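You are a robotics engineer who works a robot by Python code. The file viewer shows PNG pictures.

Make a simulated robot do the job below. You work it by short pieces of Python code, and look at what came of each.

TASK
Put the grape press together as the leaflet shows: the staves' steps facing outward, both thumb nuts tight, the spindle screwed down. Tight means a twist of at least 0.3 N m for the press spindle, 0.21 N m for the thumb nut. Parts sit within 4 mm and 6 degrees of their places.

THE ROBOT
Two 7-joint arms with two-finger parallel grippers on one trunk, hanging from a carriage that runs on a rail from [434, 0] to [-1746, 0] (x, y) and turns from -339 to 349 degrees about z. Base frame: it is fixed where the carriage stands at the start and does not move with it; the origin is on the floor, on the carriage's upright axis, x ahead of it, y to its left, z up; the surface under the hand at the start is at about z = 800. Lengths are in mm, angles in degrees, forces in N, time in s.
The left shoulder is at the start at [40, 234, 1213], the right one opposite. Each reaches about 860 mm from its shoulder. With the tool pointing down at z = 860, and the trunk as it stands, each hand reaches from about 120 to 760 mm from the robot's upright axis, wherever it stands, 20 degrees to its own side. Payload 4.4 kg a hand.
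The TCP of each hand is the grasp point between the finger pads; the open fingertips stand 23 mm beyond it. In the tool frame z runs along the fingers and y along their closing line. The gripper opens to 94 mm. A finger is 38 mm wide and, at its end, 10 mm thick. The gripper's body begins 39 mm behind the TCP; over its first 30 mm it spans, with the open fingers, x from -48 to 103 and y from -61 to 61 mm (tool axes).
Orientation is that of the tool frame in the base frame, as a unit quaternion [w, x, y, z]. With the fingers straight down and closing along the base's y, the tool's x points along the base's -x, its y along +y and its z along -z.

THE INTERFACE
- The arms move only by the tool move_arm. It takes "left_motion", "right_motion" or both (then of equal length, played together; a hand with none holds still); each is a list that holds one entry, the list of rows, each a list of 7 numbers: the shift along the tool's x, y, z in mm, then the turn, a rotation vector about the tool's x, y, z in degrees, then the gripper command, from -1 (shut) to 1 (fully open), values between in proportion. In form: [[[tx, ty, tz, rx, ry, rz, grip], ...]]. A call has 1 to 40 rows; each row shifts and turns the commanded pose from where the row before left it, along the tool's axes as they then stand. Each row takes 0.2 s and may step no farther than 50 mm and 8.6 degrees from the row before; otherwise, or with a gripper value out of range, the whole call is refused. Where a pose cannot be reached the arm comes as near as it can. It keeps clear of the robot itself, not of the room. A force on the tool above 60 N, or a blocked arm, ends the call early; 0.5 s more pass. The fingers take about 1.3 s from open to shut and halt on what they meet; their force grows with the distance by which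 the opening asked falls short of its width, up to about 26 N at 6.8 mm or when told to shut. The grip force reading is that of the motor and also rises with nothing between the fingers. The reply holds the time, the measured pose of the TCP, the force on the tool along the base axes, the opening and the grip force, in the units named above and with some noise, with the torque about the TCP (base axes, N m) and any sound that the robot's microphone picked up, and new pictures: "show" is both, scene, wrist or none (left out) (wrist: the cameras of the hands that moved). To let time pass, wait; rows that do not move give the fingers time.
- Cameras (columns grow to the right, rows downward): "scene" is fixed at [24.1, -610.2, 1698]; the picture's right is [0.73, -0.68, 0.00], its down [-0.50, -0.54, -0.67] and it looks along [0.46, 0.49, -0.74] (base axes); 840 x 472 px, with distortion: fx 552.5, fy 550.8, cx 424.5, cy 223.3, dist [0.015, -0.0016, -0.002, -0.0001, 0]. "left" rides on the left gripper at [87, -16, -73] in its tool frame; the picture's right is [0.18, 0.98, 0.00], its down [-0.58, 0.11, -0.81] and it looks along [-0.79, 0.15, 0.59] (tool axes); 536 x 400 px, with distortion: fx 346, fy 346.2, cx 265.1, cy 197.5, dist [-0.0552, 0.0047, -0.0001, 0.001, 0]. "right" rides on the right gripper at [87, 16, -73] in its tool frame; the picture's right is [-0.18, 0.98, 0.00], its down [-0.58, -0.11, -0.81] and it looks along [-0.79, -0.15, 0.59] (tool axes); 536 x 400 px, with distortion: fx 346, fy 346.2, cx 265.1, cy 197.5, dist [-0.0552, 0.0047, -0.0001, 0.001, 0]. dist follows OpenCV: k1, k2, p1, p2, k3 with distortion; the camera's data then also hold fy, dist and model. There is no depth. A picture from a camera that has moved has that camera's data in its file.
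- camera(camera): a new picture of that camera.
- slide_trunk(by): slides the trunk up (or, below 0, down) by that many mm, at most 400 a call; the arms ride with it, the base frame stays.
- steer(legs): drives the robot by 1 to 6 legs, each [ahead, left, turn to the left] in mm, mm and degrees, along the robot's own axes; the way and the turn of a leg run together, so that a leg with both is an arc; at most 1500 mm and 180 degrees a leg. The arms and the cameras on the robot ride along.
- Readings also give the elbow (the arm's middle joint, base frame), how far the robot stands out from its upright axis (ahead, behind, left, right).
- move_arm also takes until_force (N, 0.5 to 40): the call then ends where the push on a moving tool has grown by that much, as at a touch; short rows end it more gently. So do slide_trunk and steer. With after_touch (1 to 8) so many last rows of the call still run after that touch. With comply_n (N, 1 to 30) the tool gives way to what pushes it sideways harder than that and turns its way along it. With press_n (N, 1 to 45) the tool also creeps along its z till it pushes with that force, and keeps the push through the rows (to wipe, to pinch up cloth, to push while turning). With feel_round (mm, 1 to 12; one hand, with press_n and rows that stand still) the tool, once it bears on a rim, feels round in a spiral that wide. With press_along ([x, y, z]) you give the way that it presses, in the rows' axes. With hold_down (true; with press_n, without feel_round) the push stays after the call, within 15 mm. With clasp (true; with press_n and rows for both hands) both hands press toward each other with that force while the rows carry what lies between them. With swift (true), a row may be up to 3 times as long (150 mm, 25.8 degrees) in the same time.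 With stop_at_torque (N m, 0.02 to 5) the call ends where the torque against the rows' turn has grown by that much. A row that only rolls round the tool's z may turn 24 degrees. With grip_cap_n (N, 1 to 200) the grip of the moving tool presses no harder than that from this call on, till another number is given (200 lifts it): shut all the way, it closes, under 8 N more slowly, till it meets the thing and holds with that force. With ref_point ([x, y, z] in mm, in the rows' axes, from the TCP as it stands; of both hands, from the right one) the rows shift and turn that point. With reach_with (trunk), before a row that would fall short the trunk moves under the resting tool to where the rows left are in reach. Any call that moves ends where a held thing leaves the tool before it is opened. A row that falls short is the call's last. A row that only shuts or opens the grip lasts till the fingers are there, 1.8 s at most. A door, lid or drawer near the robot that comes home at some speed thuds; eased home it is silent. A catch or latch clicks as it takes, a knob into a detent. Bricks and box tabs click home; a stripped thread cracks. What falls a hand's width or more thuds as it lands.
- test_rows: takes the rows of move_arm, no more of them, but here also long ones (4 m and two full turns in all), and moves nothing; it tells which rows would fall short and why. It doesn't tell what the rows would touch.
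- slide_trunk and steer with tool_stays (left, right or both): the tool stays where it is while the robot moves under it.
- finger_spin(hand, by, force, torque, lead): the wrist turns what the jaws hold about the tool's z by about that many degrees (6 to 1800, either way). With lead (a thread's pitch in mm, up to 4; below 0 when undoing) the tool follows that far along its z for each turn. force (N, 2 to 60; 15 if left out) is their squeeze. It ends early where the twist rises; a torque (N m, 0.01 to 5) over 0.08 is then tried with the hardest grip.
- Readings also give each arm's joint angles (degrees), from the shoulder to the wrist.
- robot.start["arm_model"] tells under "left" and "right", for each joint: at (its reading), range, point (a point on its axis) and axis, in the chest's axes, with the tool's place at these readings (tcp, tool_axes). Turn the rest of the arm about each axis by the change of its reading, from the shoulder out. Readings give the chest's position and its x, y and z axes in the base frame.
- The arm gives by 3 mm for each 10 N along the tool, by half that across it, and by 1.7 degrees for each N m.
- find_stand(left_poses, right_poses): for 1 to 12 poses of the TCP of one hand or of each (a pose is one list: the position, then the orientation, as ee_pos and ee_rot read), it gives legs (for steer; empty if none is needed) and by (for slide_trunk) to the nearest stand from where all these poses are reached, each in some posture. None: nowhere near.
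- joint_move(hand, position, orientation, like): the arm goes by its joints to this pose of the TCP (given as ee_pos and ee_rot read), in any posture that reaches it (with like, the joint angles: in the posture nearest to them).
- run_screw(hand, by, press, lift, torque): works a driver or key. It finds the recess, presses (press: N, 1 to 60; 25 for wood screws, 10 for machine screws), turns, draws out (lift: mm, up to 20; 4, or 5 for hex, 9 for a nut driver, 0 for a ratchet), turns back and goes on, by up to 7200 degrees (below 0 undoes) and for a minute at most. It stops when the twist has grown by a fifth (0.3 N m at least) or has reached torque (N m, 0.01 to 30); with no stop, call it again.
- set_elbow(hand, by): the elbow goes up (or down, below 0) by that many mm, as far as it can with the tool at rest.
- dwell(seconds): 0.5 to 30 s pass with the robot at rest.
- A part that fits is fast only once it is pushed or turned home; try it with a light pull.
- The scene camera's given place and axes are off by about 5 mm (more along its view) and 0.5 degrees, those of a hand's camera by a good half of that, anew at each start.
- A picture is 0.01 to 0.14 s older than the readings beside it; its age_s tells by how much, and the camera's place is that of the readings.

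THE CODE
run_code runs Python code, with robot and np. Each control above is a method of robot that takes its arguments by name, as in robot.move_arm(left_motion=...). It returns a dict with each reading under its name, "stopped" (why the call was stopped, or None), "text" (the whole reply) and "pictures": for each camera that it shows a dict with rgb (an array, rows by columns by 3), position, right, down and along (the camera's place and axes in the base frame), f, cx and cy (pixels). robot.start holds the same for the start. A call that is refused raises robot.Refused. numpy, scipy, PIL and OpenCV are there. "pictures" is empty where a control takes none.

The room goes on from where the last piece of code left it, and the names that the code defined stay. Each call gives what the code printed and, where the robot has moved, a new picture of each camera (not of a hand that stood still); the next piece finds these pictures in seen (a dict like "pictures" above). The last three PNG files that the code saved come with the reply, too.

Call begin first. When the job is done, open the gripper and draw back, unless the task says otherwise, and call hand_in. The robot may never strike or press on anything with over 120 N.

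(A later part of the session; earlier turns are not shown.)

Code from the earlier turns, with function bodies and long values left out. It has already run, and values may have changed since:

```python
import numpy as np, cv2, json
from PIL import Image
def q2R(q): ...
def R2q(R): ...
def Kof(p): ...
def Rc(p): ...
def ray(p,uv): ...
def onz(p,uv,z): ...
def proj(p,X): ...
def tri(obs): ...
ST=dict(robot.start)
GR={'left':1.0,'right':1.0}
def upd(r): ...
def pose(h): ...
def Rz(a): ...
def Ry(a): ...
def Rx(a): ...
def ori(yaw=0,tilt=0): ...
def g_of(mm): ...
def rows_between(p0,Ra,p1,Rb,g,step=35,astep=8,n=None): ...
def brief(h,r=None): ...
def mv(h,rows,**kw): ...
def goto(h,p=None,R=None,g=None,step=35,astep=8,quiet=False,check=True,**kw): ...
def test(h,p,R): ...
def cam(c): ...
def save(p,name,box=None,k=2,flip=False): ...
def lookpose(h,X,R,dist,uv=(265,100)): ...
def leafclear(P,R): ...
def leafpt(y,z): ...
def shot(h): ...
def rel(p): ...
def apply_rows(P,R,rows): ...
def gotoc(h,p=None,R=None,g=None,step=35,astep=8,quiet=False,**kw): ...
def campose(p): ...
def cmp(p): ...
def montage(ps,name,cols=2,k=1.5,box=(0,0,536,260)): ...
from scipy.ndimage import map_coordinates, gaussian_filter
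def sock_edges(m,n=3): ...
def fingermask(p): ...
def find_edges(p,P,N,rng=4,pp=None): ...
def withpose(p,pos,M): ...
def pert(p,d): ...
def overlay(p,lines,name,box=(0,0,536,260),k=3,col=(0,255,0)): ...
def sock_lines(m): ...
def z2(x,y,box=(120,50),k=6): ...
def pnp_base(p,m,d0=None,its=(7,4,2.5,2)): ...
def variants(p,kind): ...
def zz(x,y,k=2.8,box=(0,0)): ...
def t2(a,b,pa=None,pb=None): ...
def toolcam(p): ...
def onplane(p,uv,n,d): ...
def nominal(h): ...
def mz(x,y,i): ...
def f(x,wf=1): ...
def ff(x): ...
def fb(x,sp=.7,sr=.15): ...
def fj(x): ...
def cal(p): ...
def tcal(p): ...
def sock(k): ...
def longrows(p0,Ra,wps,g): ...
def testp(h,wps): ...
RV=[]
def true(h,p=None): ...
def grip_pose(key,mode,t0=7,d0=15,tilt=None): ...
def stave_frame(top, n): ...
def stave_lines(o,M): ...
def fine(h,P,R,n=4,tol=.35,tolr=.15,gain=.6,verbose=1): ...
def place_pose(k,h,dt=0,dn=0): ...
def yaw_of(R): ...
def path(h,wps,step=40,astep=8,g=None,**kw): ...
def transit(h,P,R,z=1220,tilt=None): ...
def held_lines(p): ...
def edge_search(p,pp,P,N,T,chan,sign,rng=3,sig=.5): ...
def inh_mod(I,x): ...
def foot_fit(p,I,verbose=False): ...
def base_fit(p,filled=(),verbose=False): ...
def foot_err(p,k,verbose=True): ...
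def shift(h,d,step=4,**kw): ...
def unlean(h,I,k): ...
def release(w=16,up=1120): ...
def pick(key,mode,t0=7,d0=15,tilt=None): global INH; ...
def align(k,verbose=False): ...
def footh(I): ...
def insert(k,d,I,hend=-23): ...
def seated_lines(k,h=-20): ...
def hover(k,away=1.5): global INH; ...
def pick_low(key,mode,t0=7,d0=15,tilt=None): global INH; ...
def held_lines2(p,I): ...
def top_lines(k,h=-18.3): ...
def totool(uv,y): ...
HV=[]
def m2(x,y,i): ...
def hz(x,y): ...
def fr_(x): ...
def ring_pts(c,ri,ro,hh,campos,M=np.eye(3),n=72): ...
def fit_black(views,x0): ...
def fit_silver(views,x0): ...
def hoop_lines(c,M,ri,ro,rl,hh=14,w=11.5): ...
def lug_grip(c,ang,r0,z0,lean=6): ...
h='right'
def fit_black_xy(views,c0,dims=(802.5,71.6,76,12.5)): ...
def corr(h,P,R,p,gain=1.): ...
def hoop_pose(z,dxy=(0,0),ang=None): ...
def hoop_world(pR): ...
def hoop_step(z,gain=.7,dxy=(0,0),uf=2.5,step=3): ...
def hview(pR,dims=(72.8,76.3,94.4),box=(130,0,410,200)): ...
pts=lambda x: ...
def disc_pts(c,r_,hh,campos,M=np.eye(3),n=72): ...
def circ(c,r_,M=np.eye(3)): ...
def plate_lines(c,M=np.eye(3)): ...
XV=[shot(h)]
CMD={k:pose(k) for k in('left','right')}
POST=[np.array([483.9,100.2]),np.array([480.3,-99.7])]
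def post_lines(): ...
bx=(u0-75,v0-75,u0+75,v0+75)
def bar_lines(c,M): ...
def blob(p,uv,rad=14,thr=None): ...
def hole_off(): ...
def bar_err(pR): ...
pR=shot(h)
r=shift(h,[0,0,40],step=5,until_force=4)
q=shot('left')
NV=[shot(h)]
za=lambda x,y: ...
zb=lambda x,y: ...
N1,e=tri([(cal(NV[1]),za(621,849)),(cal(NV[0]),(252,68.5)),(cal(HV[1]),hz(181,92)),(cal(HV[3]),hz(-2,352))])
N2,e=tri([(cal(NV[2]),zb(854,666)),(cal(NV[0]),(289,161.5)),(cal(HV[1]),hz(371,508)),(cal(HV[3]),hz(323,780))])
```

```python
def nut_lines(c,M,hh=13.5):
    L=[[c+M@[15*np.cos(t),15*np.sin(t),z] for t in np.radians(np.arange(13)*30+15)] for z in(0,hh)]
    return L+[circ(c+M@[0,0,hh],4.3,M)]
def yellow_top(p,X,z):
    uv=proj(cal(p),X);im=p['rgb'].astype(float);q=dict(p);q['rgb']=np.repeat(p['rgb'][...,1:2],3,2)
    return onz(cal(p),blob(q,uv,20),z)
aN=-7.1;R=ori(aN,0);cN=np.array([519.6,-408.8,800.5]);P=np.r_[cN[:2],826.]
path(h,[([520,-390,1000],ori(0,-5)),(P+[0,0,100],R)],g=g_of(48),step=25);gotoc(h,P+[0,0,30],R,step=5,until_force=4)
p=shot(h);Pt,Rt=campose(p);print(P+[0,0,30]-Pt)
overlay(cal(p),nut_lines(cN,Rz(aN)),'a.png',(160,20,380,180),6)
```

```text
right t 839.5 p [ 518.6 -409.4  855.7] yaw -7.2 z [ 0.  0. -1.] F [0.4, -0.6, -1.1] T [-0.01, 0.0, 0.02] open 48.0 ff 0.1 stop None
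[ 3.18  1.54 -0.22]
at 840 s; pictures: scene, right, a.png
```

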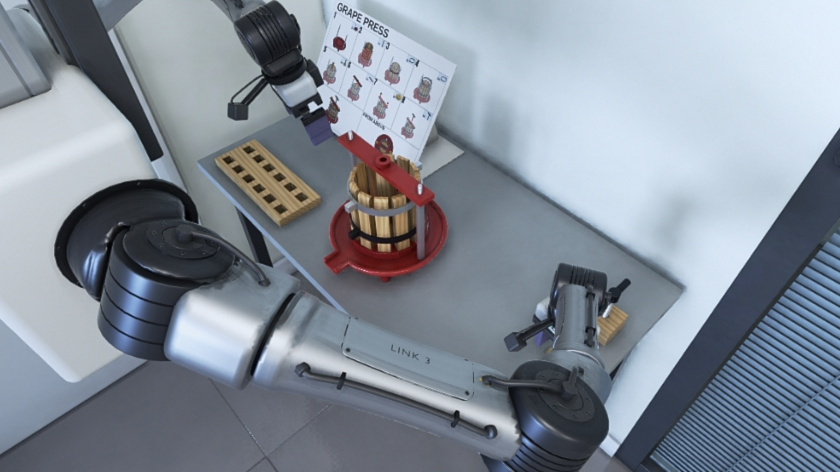

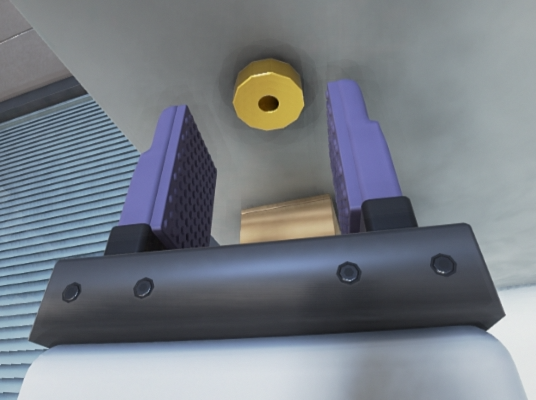

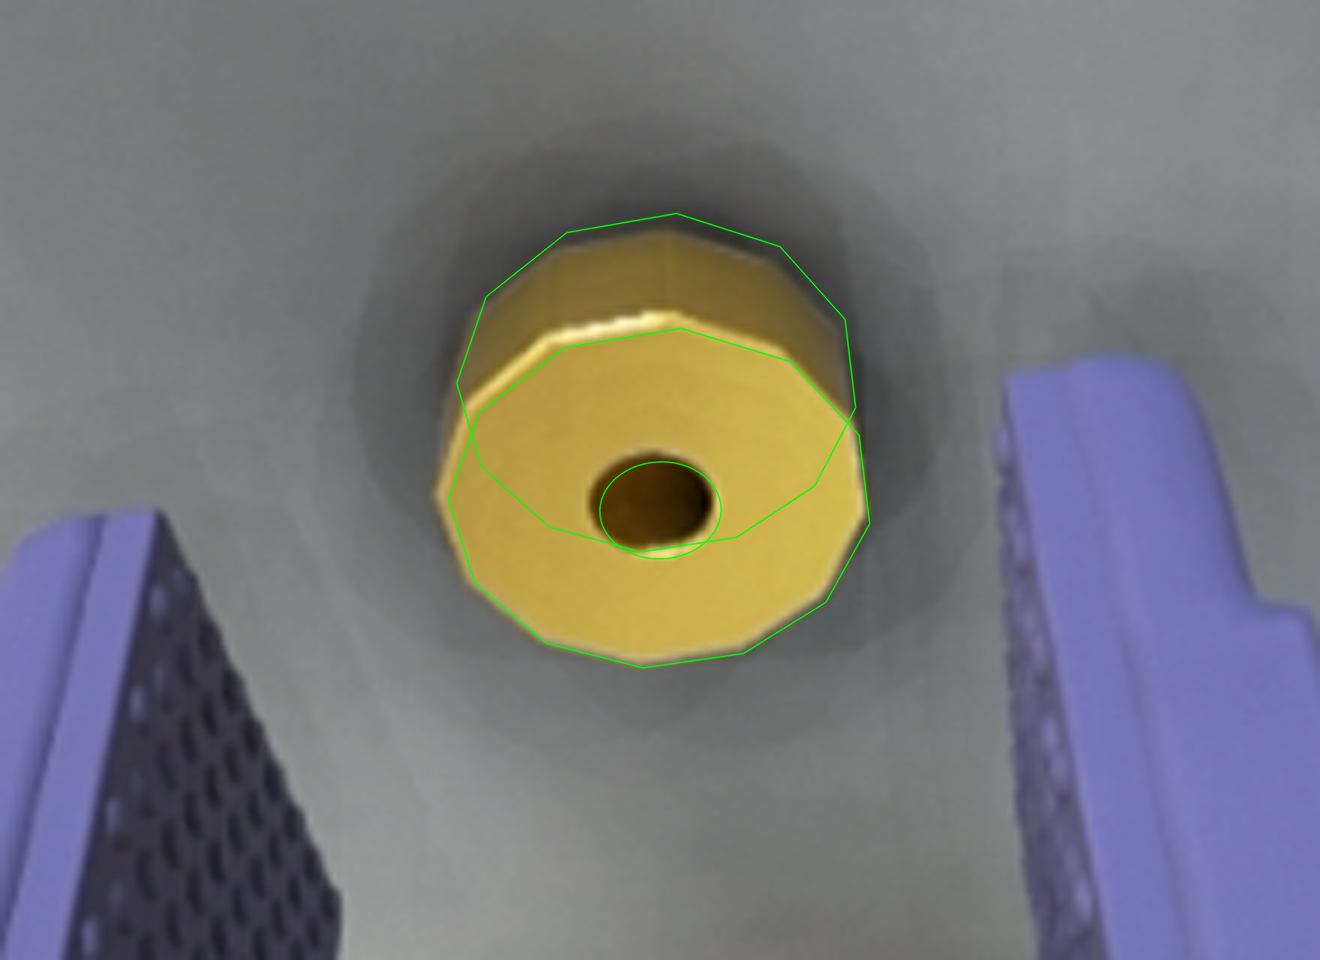

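```python
NH=10.
def nut_in_tool(p,ztop,guess=(0,0)):
    tc=tcal(p);q=dict(p);q['rgb']=np.repeat(p['rgb'][...,1:2],3,2)
    uv=blob(q,proj(tc,[guess[0],guess[1],ztop]),22);return onplane(tc,uv,[0,0,1],ztop)
cN=onz(cal(p),zz(652,501,6,(160,20)),810.7);print(cN);P=np.r_[cN[:2],826.]
P1,R1=corr(h,P+[0,0,30],R,p,.8);r=gotoc(h,P1-[0,0,36],R1,step=2.5,until_force=3)
p=shot(h);Pt,Rt=campose(p);print('tip z',(Pt+Rt@[0,0,23])[2]);assert (Pt+Rt@[0,0,23])[2]<804
X=nut_in_tool(p,23.3-NH);print(X)
overlay(tcal(p),nut_lines(X+[0,0,NH],np.diag([-1,1,-1.]),NH),'a.png',(160,60,380,220),6)
```

```text
[ 521.12 -409.81  810.7 ]
right t 843.6 p [ 519.8 -409.1  822.7] yaw -7.0 z [-0. -0. -1.] F [-0.4, 0.3, 1.2] T [0.03, 0.02, -0.01] open 47.7 ff 0.1 stop stopped in row 15 (right hand): the force on the tool changed by as much as was asked; the commanded pose now lies on the row's line, as far along as the tool got
tip z 801.5857371098233
[-2.93 -0.76 13.3 ]
at 844 s; pictures: scene, right, a.png
```

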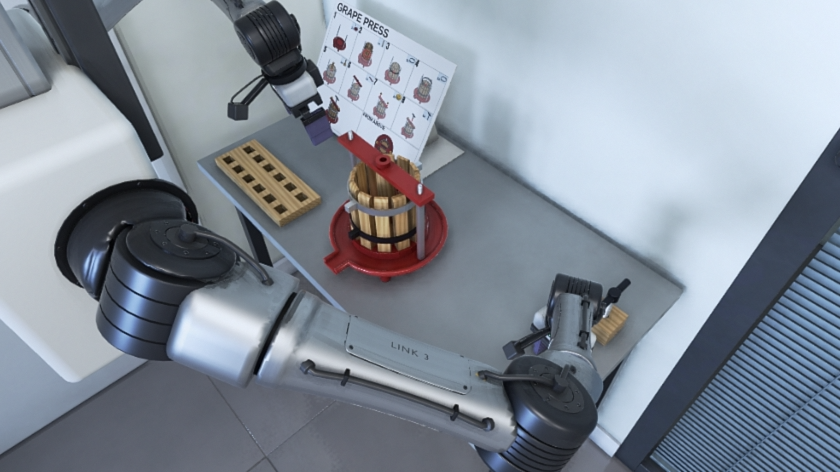

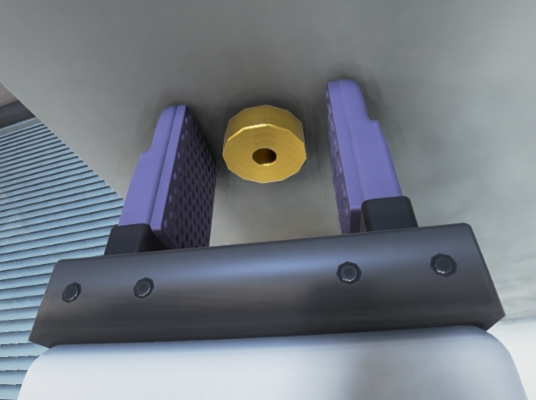

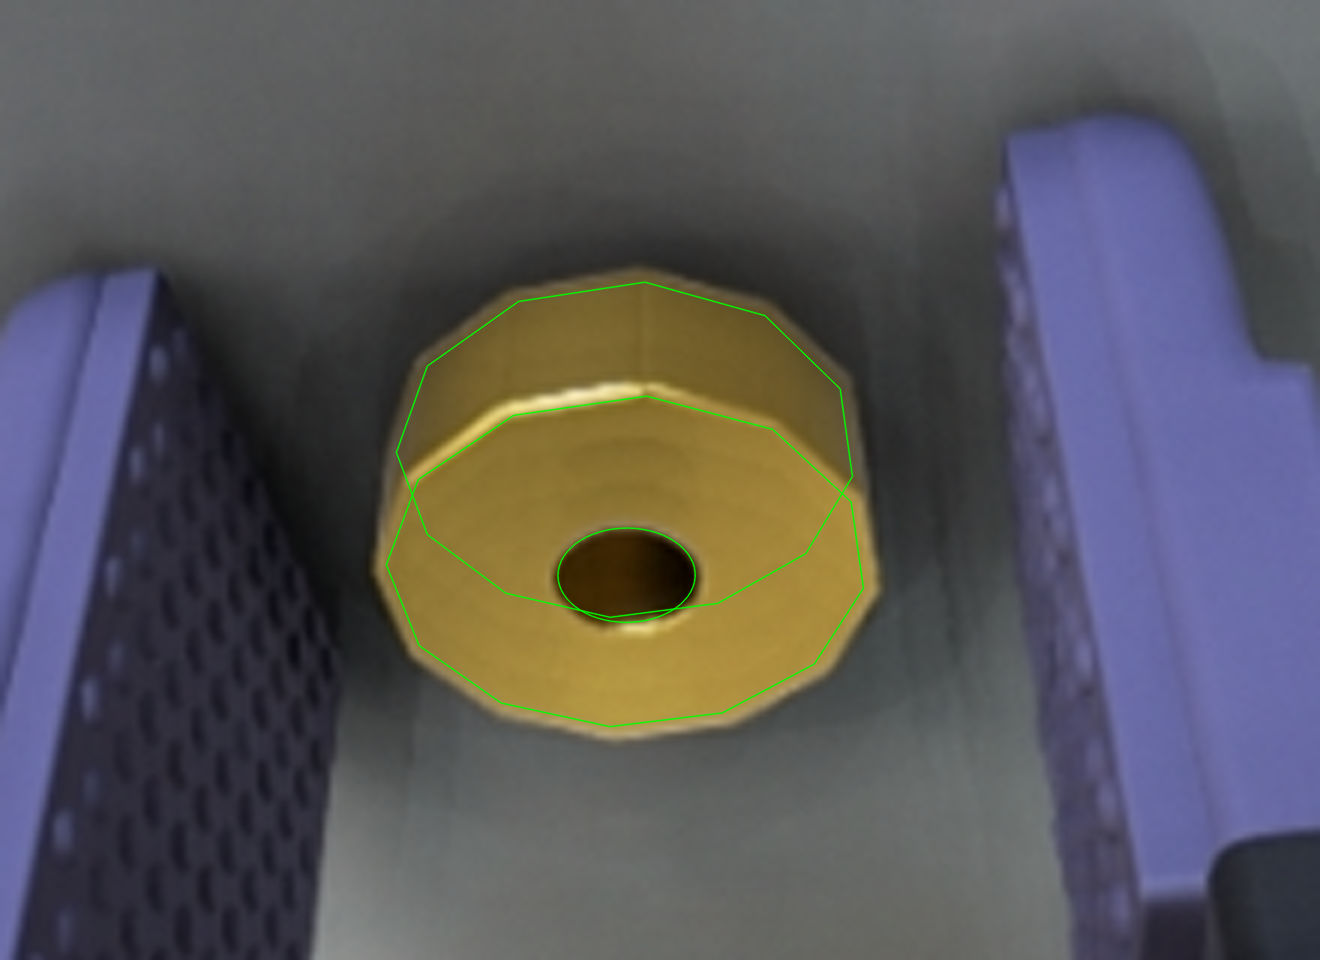

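```python
Pt,Rt=campose(p);shift(h,Rt@[-2.5,-.6,0]+[0,0,1.3],step=1.5)
p=shot(h);print(nut_in_tool(p,14.2),campose(p)[0][2]-Pt[2])
gotoc(h,g=-1);pg=shot(h);dz=campose(pg)[0][2]-Pt[2];X=nut_in_tool(pg,12.9+dz);print(X,dz)
NIN=X.copy()
shift(h,[0,0,10],step=3);shift(h,[0,20,100],step=15);p2=shot(h);print(nut_in_tool(p2,NIN[2]),ST['right_mean force'])
def nut_lines(c,M,hh=10):
    L=[[c+M@[15.55*np.cos(t),15.55*np.sin(t),z] for t in np.radians(np.arange(13)*30+15)] for z in(0,hh)]
    return L+[circ(c+M@[0,0,hh],4.4,M)]
overlay(tcal(p2),nut_lines(NIN+[0,0,NH],np.diag([-1,1,-1.]),NH),'a.png',(160,60,380,220),6)
```

```text
[-0.93  0.54 14.2 ] 0.6008204134249127
right t 846.2 p [ 522.7 -409.9  823.8] yaw -7.1 z [-0. -0. -1.] F [0.9, 0.5, -0.4] T [0.0, -0.02, -0.04] open 27.2 ff 25.7 stop None
[-0.69 -0.93 13.5 ] 0.5970515243899399
[-0.73 -1.   13.5 ] [0.07, -0.33, -0.19]
at 850 s; pictures: scene, right, a.png
```

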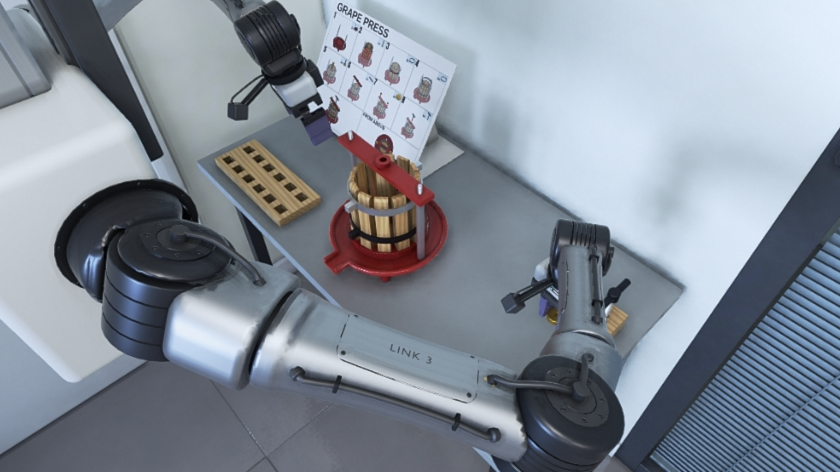

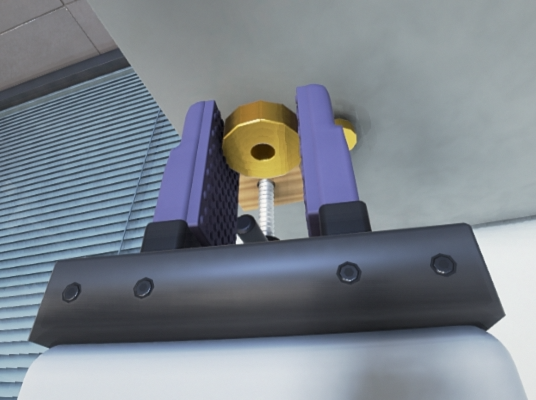

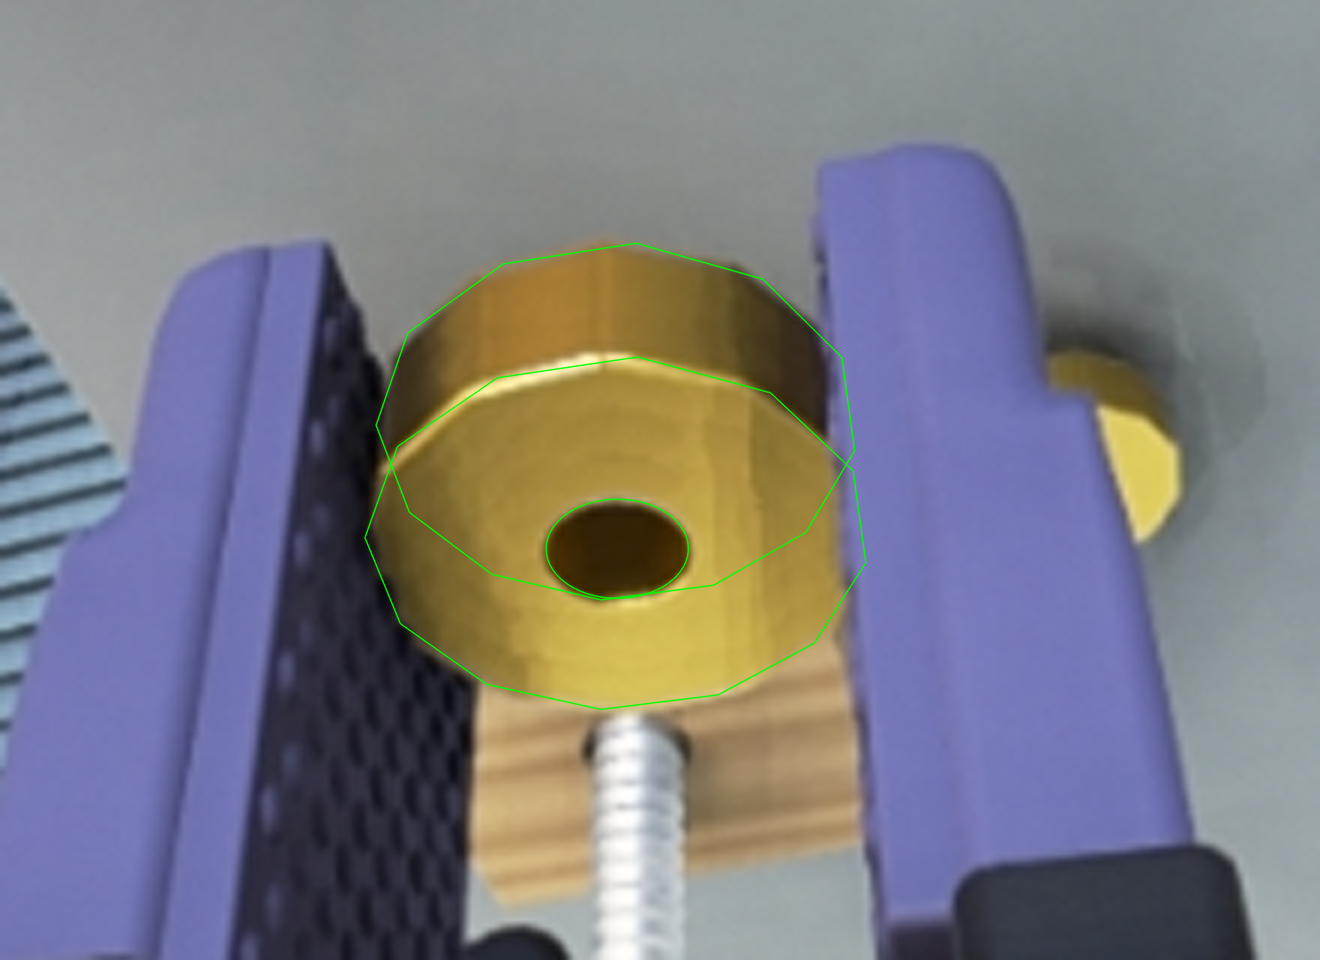

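```python
print(pose('left'),pose('right'),GR)
```

```text
(array([ 400.3,  101.4, 1126.4]), array([[-0.96,  0.18,  0.2 ],
       [ 0.17,  0.98, -0.04],
       [-0.2 , -0.  , -0.98]])) (array([ 523.2, -388.5,  934.1]), array([[-0.99,  0.12, -0.  ],
       [ 0.12,  0.99, -0.  ],
       [ 0.  , -0.  , -1.  ]])) {'left': 1.0, 'right': -1.0}
at 850 s; pictures: none, as the robot has not moved
```

```python
ps=cam('scene');save(ps,'s.png',k=1.6)
pR=shot('right');save(pR,'r.png',k=2)
pL=shot('left');save(pL,'l.png',k=2)
print(ST['text'])
```

```text
t: 851.2
left_ee_pos: [400.3, 101.4, 1126.4]
left_ee_rot: [0.102, 0.088, 0.991, -0.011]
left_force: [0.2, 1.0, -0.7]
left_mean force: [-0.26, -0.03, 0.01]
left_wrist_torque: [-0.02, 0.03, -0.01]
left_opening: 94.0
left_finger_force: 0.1
left_joint angles: [94.7, 37.0, -95.7, 133.2, 78.9, -84.4, 87.1]
left_elbow: [371.9, 430.8, 1311.3]
right_ee_pos: [523.2, -388.4, 934.1]
right_ee_rot: [-0.002, 0.062, 0.998, -0.002]
right_force: [0.0, -0.5, -1.0]
right_mean force: [0.19, -0.12, -0.69]
right_wrist_torque: [0.02, 0.0, 0.0]
right_opening: 27.2
right_finger_force: 25.7
right_joint angles: [62.5, 58.5, -82.3, 91.9, 75.0, -75.2, 41.2]
right_elbow: [251.4, -537.5, 1189.8]
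trunk travel left (down, up): [-425.0, 345.0]
robot x, y, heading: [11.7, 3.8, -0.6]
stands out: [567.0, 94.0, 503.0, 610.0]
chest position: [11.2, 0.1, 1288.1]
chest axes: [[1.0, -0.0061, 0.0], [0.0061, 1.0, 0.0], [0.0, 0.0, 1.0]]
at 851 s; pictures: scene, s.png, r.png, l.png
```

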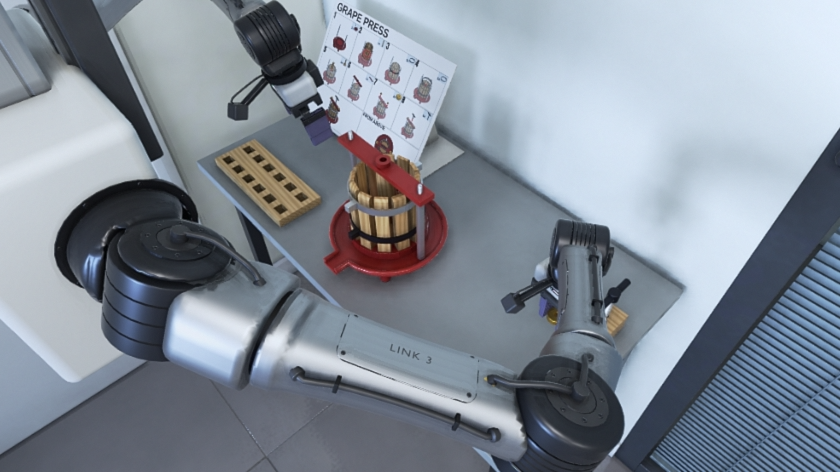

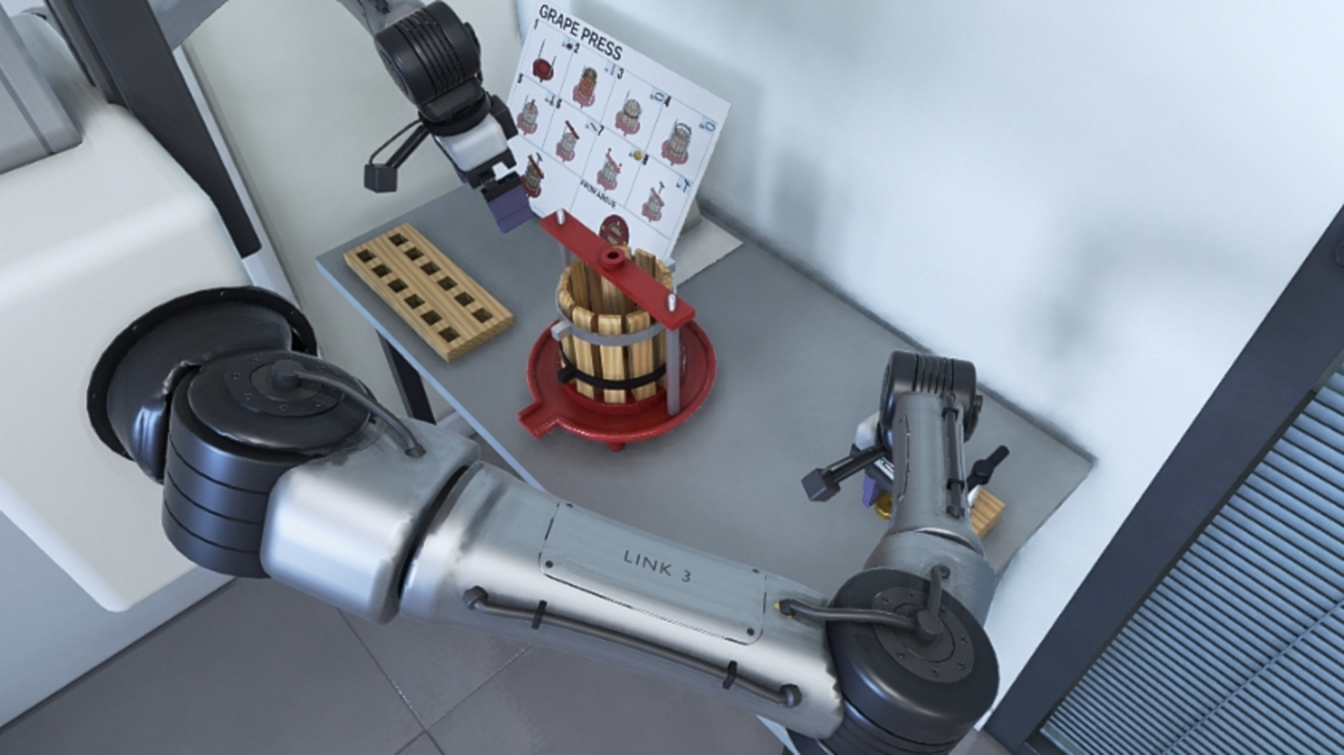

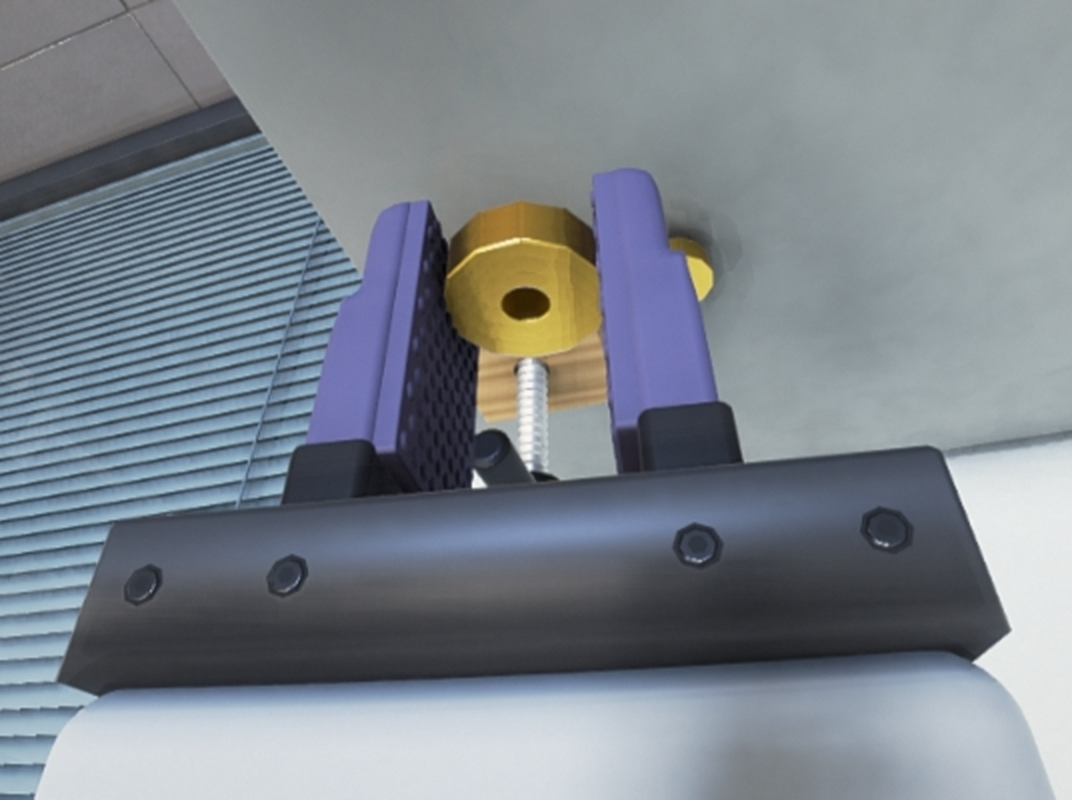

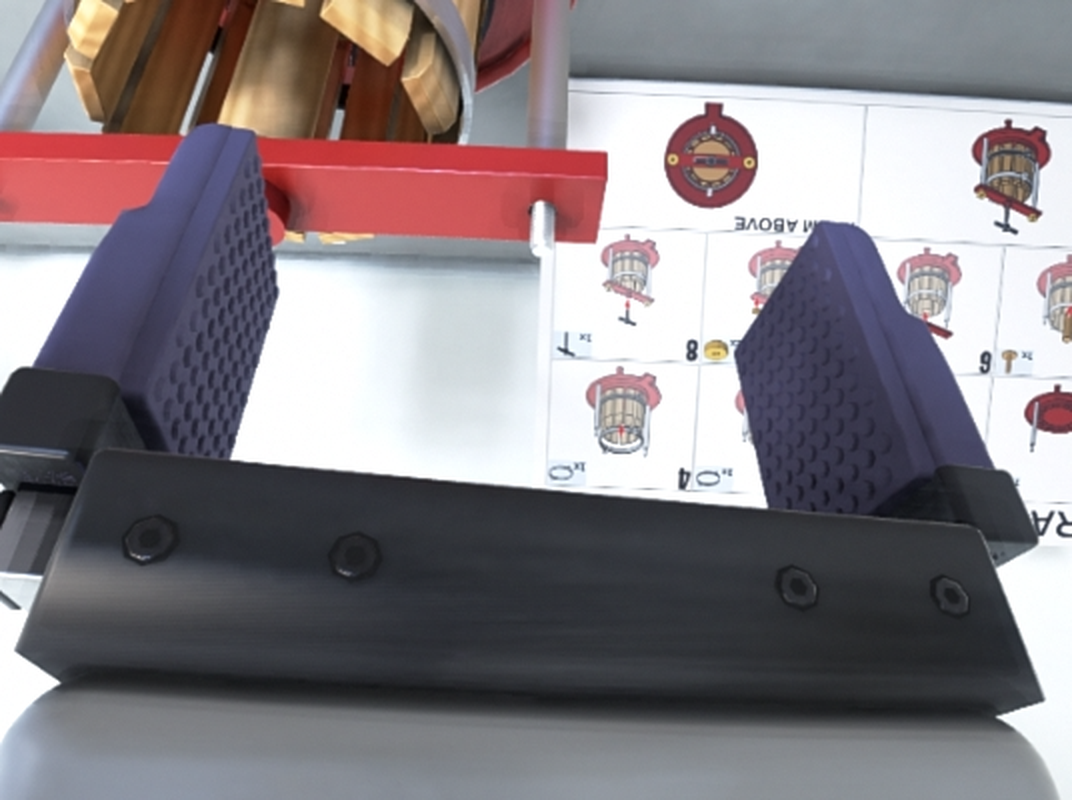

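```python
print(CMD)
gotoc('left',(400,250,1150),ori(-10,12))
HIN=(np.array([-0.7,-0.95,23.5]),ori(0).T)  # nut bottom centre in tool; ANG= tool yaw
CB=np.array(POST[1],float);ANG=0
P,R=hoop_pose(1042+35)
wps=[((523,-388,1100),ori(0)),(P,R)]
print(testp(h,wps))
path(h,wps);brief(h)
P,R=hoop_pose(1042+14);gotoc(h,P,R,step=8,until_force=3)
pR=shot(h);c,M=hoop_world(pR);print(c,M)
overlay(cal(pR),post_lines()+nut_lines(c,M),'r.png',box=(140,0,400,220),k=4)
save(pR,'r2.png',box=(140,0,400,220),k=4)
```

```text
{'left': (array([ 400.,  100., 1125.]), array([[-0.96,  0.17,  0.2 ],
       [ 0.17,  0.98, -0.04],
       [-0.21,  0.  , -0.98]])), 'right': (array([ 522.21, -390.  ,  933.99]), array([[-0.99,  0.12, -0.  ],
       [ 0.12,  0.99, -0.  ],
       [ 0.  , -0.  , -1.  ]]))}
left t 852.7 p [ 401.1  251.4 1151.1] yaw -10.3 z [ 0.2  -0.04 -0.98] F [-0.1, 0.0, -0.4] T [0.0, -0.02, 0.03] open 94.0 ff 0.1 stop None
every row is in reach
right t 855.8 p [ 483.3  -97.7 1102. ] yaw -0.1 z [-0. -0. -1.] F [0.8, -0.1, 0.1] T [0.03, -0.02, 0.0] open 27.2 ff 26.2 stop None
right t 857.0 p [ 482.6  -98.6 1080.8] yaw -0.1 z [-0. -0. -1.] F [-0.4, -1.3, -0.6] T [0.01, -0.03, -0.02] open 27.2 ff 25.6 stop None
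[ 482.47  -99.46 1057.61] [[ 1.  0.  0.]
 [-0.  1. -0.]
 [-0.  0.  1.]]
at 858 s; pictures: scene, right, left, r.png, r2.png
```

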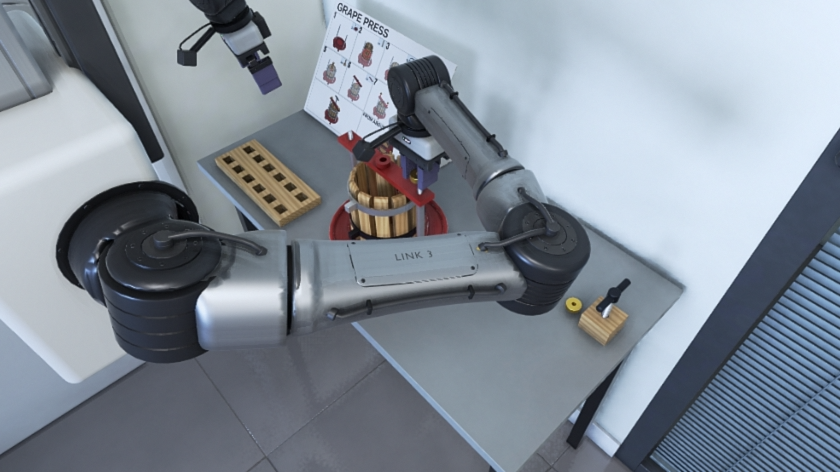

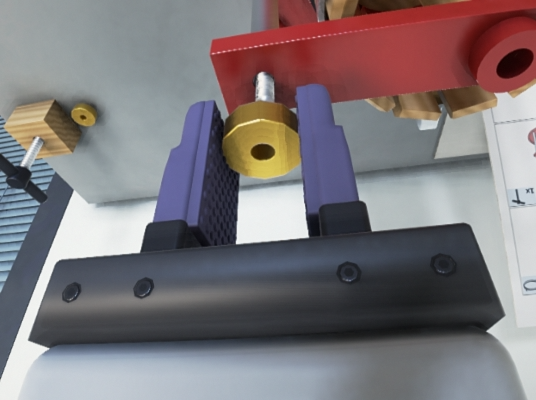

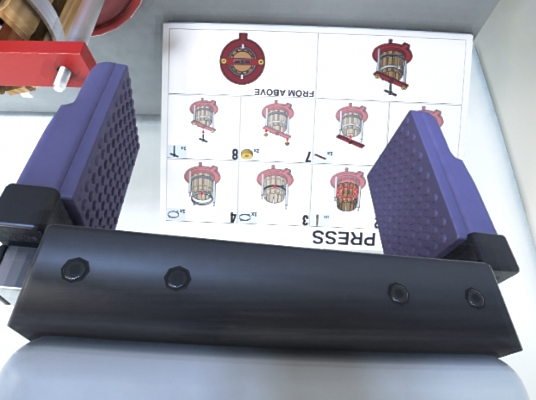

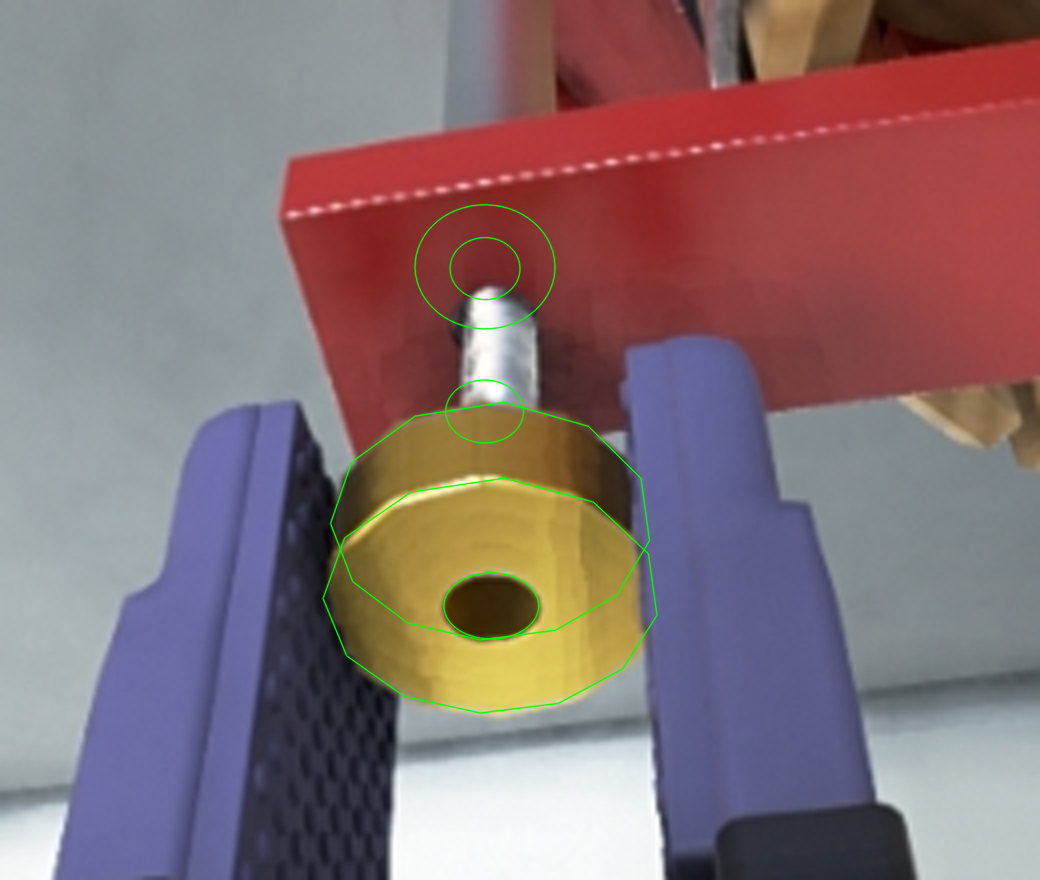

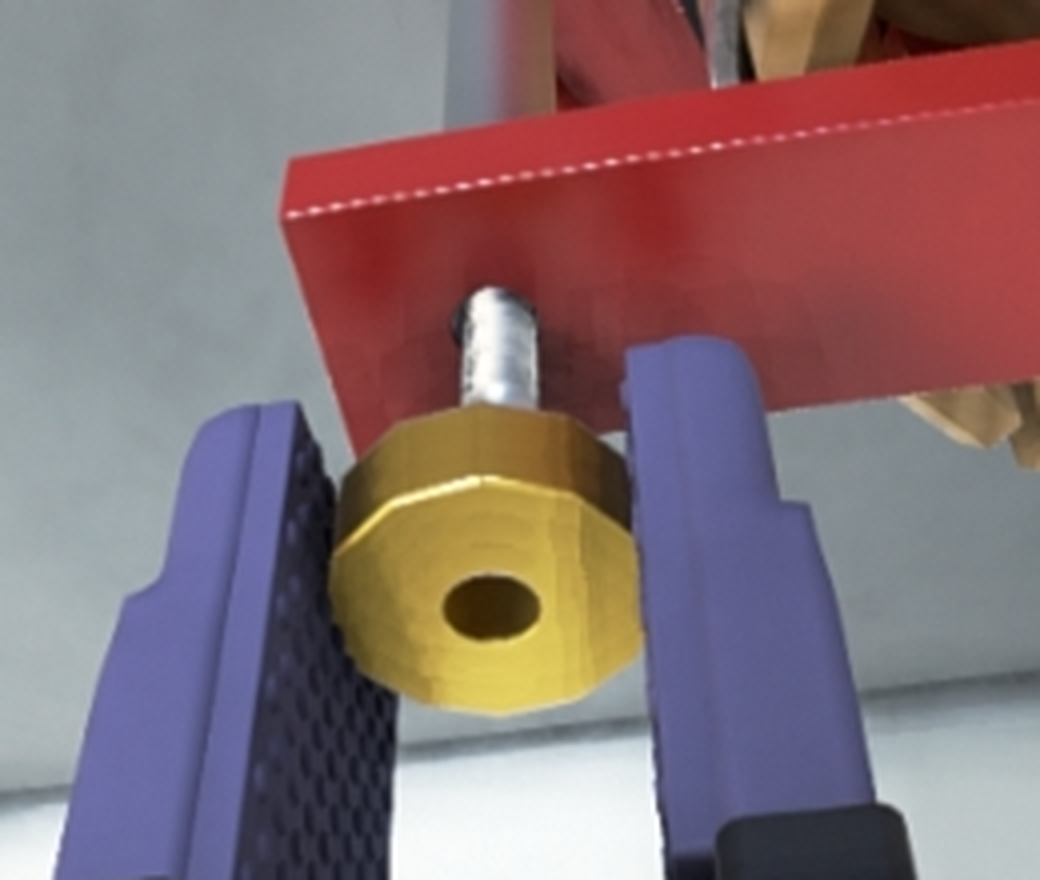

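```python
def stud_bearing(p,q,zs=(1030,1032,1034,1036,1038),r=4):
    # measure lateral offset of bright stud vs red bar
    pc=cal(p);d=np.r_[q,0]-pc['position']*[1,1,0];d/=np.linalg.norm(d);n=np.array([-d[1],d[0],0])
    ch=p['rgb'][...,1].astype(float);out=[]
    for z in zs:
        P=np.array([np.r_[q,z]+n*s for s in np.arange(-8,8.01,.05)]);uv=proj(pc,P)
        v=map_coordinates(ch,[uv[:,1],uv[:,0]],order=3);ss=np.arange(-8,8.01,.05)
        g=np.gradient(gaussian_filter(v,4))
        a=ss[ss<-1.5][g[ss<-1.5].argmax()];b=ss[ss>1.5][g[ss>1.5].argmin()]
        out.append(((a+b)/2,b-a))
    return n[:2],np.array(out)
V=[]
for yw in (0,75):
    P,R=hoop_pose(1042+24,ang=yw);gotoc(h,P,R,step=8,quiet=True)
    p=shot(h);V.append(p);print(hoop_world(p)[0],nut_in_tool(p,13.5));print(stud_bearing(p,CB))
ims=[overlay(cal(p),post_lines()+[circ(np.r_[CB,1027],4)],None,box=(190,20,350,180),k=5) for p in V]
Image.fromarray(np.hstack(ims)).save('r.png')
```

```text
[ 480.7   -99.14 1066.79] [-0.81 -1.01 13.5 ]
(array([0.2 , 0.98]), array([[1.22, 8.05],
       [1.22, 8.15],
       [1.2 , 8.1 ],
       [1.17, 8.05],
       [1.2 , 8.  ]]))
[ 482.42 -100.19 1067.12] [-0.85 -0.96 13.5 ]
(array([-0.91,  0.42]), array([[-0.98,  7.95],
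       [-1.03,  8.05],
       [-1.08,  7.95],
       [-1.08,  8.05],
       [-1.1 ,  8.  ]]))
at 862 s; pictures: scene, right, r.png
```

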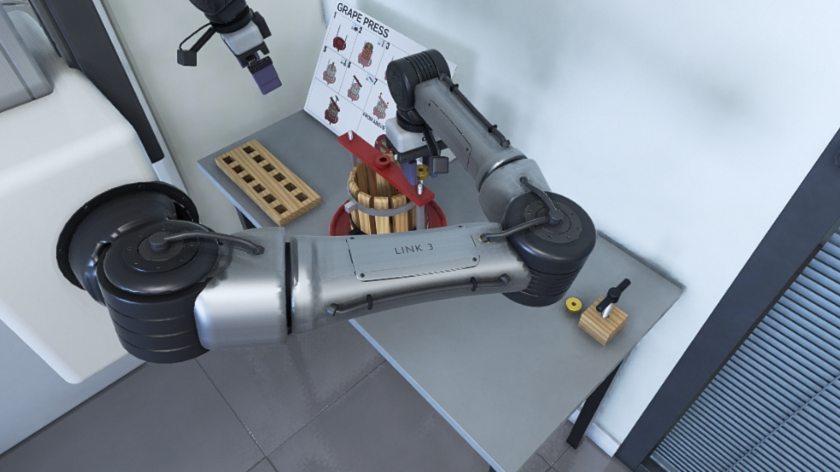

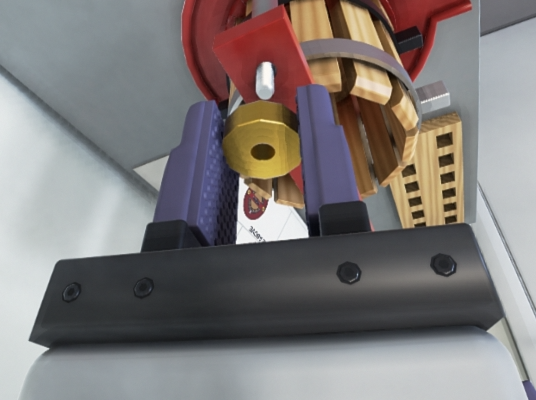

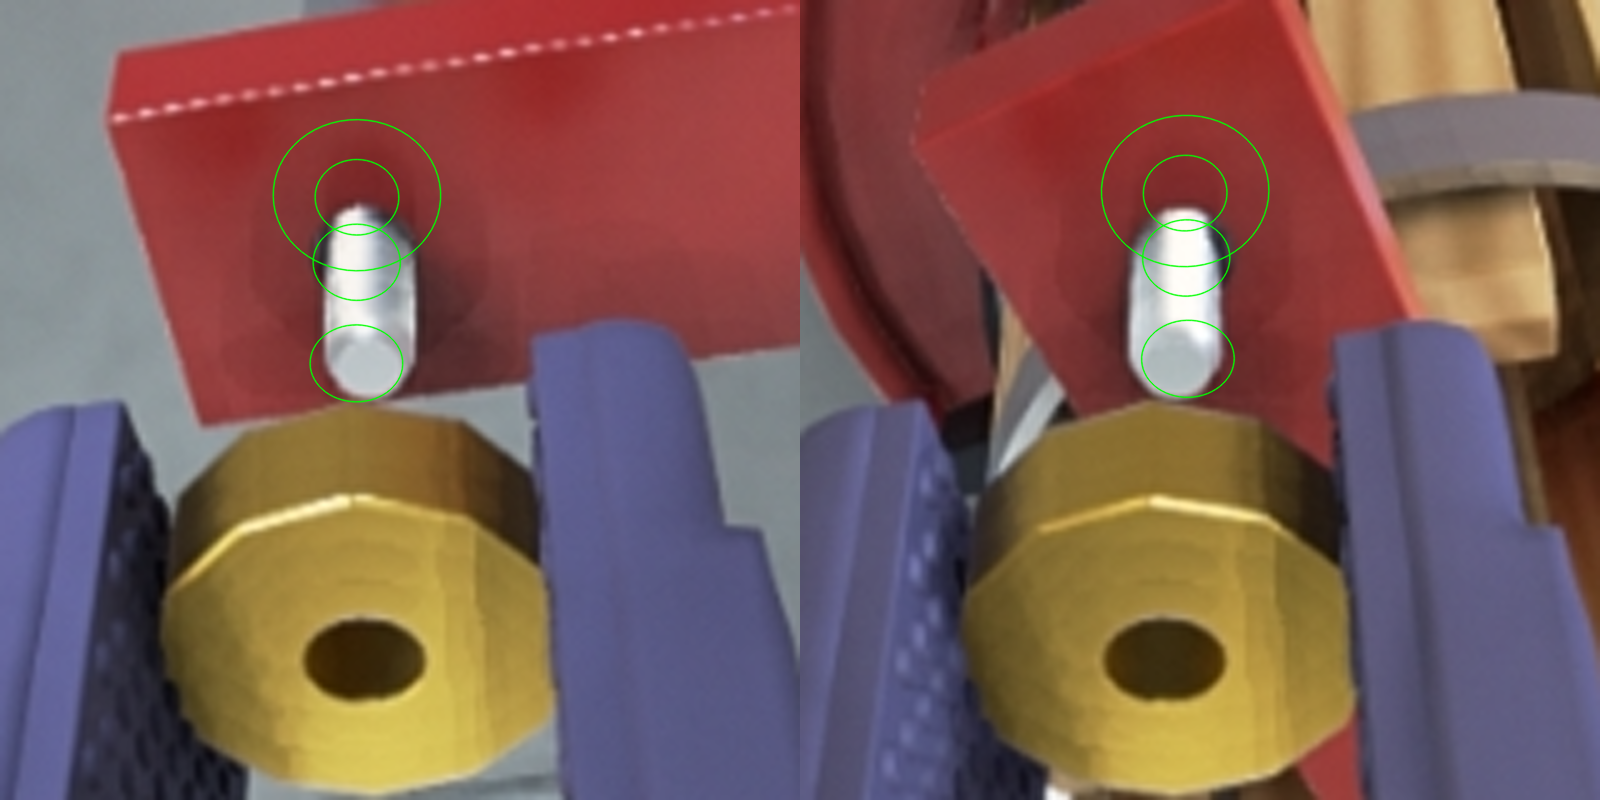

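```python
print([ (j['at'],j['range']) for j in robot.start['arm_model']['right']['joints']] if 'joints' in robot.start['arm_model']['right'] else robot.start['arm_model']['right'])
print(ST['right_joint angles'])
CB=np.array([481.5,-98.8]);ANG=0
HIN=(np.array([-0.8,-0.98,23.5]),ori(0).T)
P,R=hoop_pose(1056);gotoc(h,P,R,step=8,quiet=True)
for z in (1050,1046,1044):
    pR=hoop_step(z)
save(pR,'r.png',box=(160,20,380,200),k=4)
print(ST['right_joint angles'])
```

```text
{'at': [77.49, 20.17, -59.45, 88.16, 76.09, -115.17, 61.69], 'range': [[-66.0, 170.0], [-23.0, 147.0], [-147.0, 147.0], [2.0, 144.0], [-164.0, 164.0], [-115.0, 115.0], [-172.0, 172.0]], 'point': [[40.0, -161.4, 0.0], [40.0, -234.3, 0.0], [143.0, -273.1, -22.8], [395.7, -338.2, -62.6], [468.6, -266.8, -25.1], [563.6, -90.4, 69.0], [563.7, -90.4, 14.0]], 'axis': [[0.0, -1.0, 0.0], [-0.2166, 0.0, -0.9763], [0.9164, -0.3448, -0.2034], [0.0155, -0.4771, 0.8787], [0.4292, 0.7969, 0.4251], [0.8803, -0.4744, 0.0006], [0.0004, -0.0004, -1.0]], 'slides': [False, False, False, False, False, False, False], 'tcp': [563.7, -90.5, -93.0], 'tool_axes': [[-1.0, 0.0002, -0.0004], [0.0002, 1.0, -0.0004], [0.0004, -0.0004, -1.0]]}
[79.4, 32.0, -82.1, 110.4, 82.4, -95.3, 2.3]
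hoop [  -0.08    0.36 1050.8 ] n [ 0. -0.  1.] F [0.12, 0.4, -1.05] T [0.02, -0.01, 0.02] 
hoop [  -0.65   -1.56 1045.82] n [ 0. -0.  1.] F [0.07, 0.07, -0.35] T [-0.01, 0.01, 0.0] 
hoop [   0.86   -0.05 1044.82] n [-0.    0.01  1.  ] F [-0.19, 0.18, -1.02] T [0.01, 0.01, -0.01] 
[75.3, 31.3, -80.8, 109.9, 78.4, -95.8, 76.3]
at 870 s; pictures: scene, right, r.png
```

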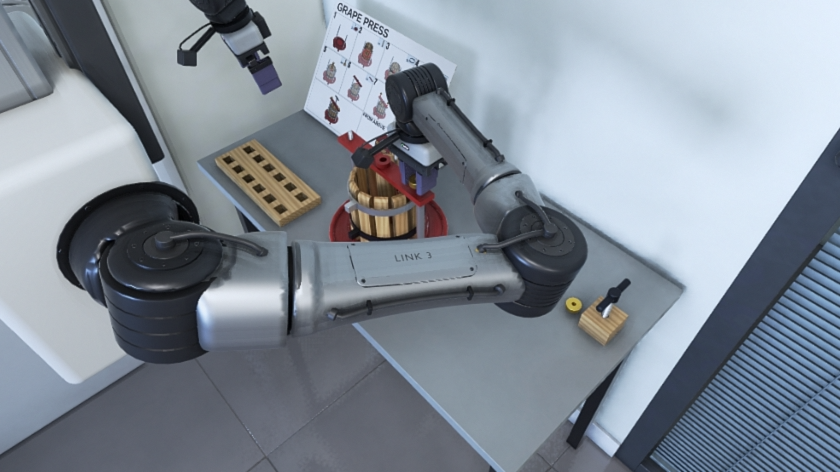

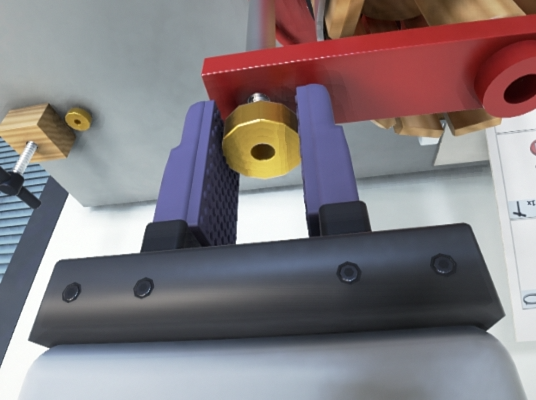

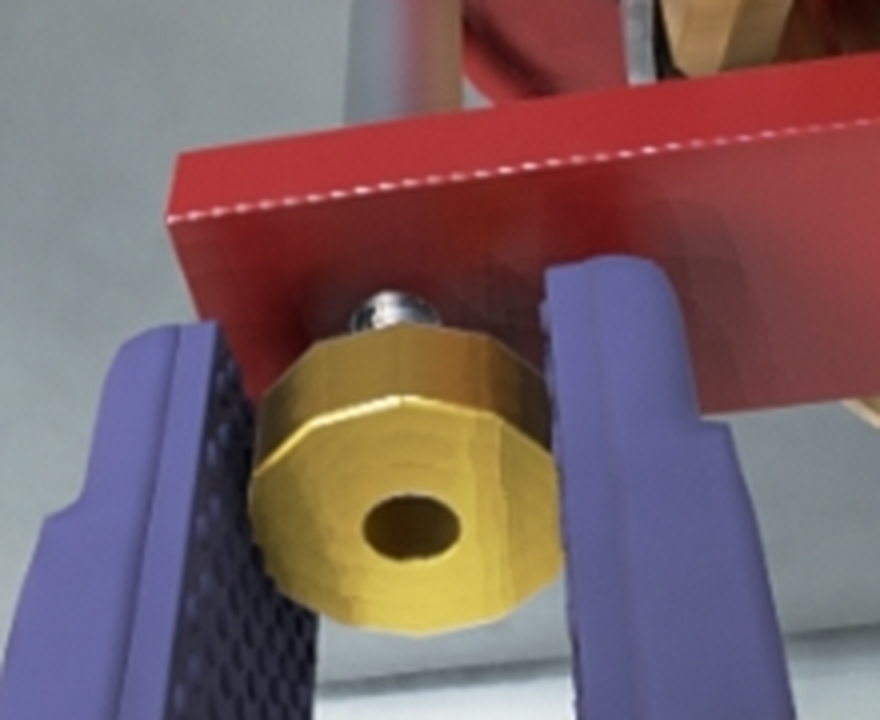

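```python
for z in (1042,1040,1038,1036):
    pR=hoop_step(z,gain=.4,uf=3,step=1)
    if ST['right_mean force'][2]>1.5: break
print(nut_in_tool(pR,13.5))
save(pR,'r.png',box=(160,20,380,200),k=4)
```

```text
hoop [   0.97   -0.17 1044.83] n [-0.    0.01  1.  ] F [-0.11, 0.26, 0.22] T [0.0, -0.01, -0.01] STOP
hoop [   0.96   -0.16 1044.82] n [-0.    0.01  1.  ] F [-0.3, 0.28, 0.65] T [-0.01, -0.02, -0.01] STOP
hoop [   0.83    0.91 1045.35] n [-0.  0.  1.] F [0.3, 0.28, -0.12] T [-0.01, -0.03, 0.01] STOP
hoop [   1.34    0.41 1045.36] n [-0.  0.  1.] F [-0.35, -0.04, 0.38] T [0.0, 0.02, -0.02] STOP
[-0.77 -1.02 13.5 ]
at 878 s; pictures: scene, r.png
```

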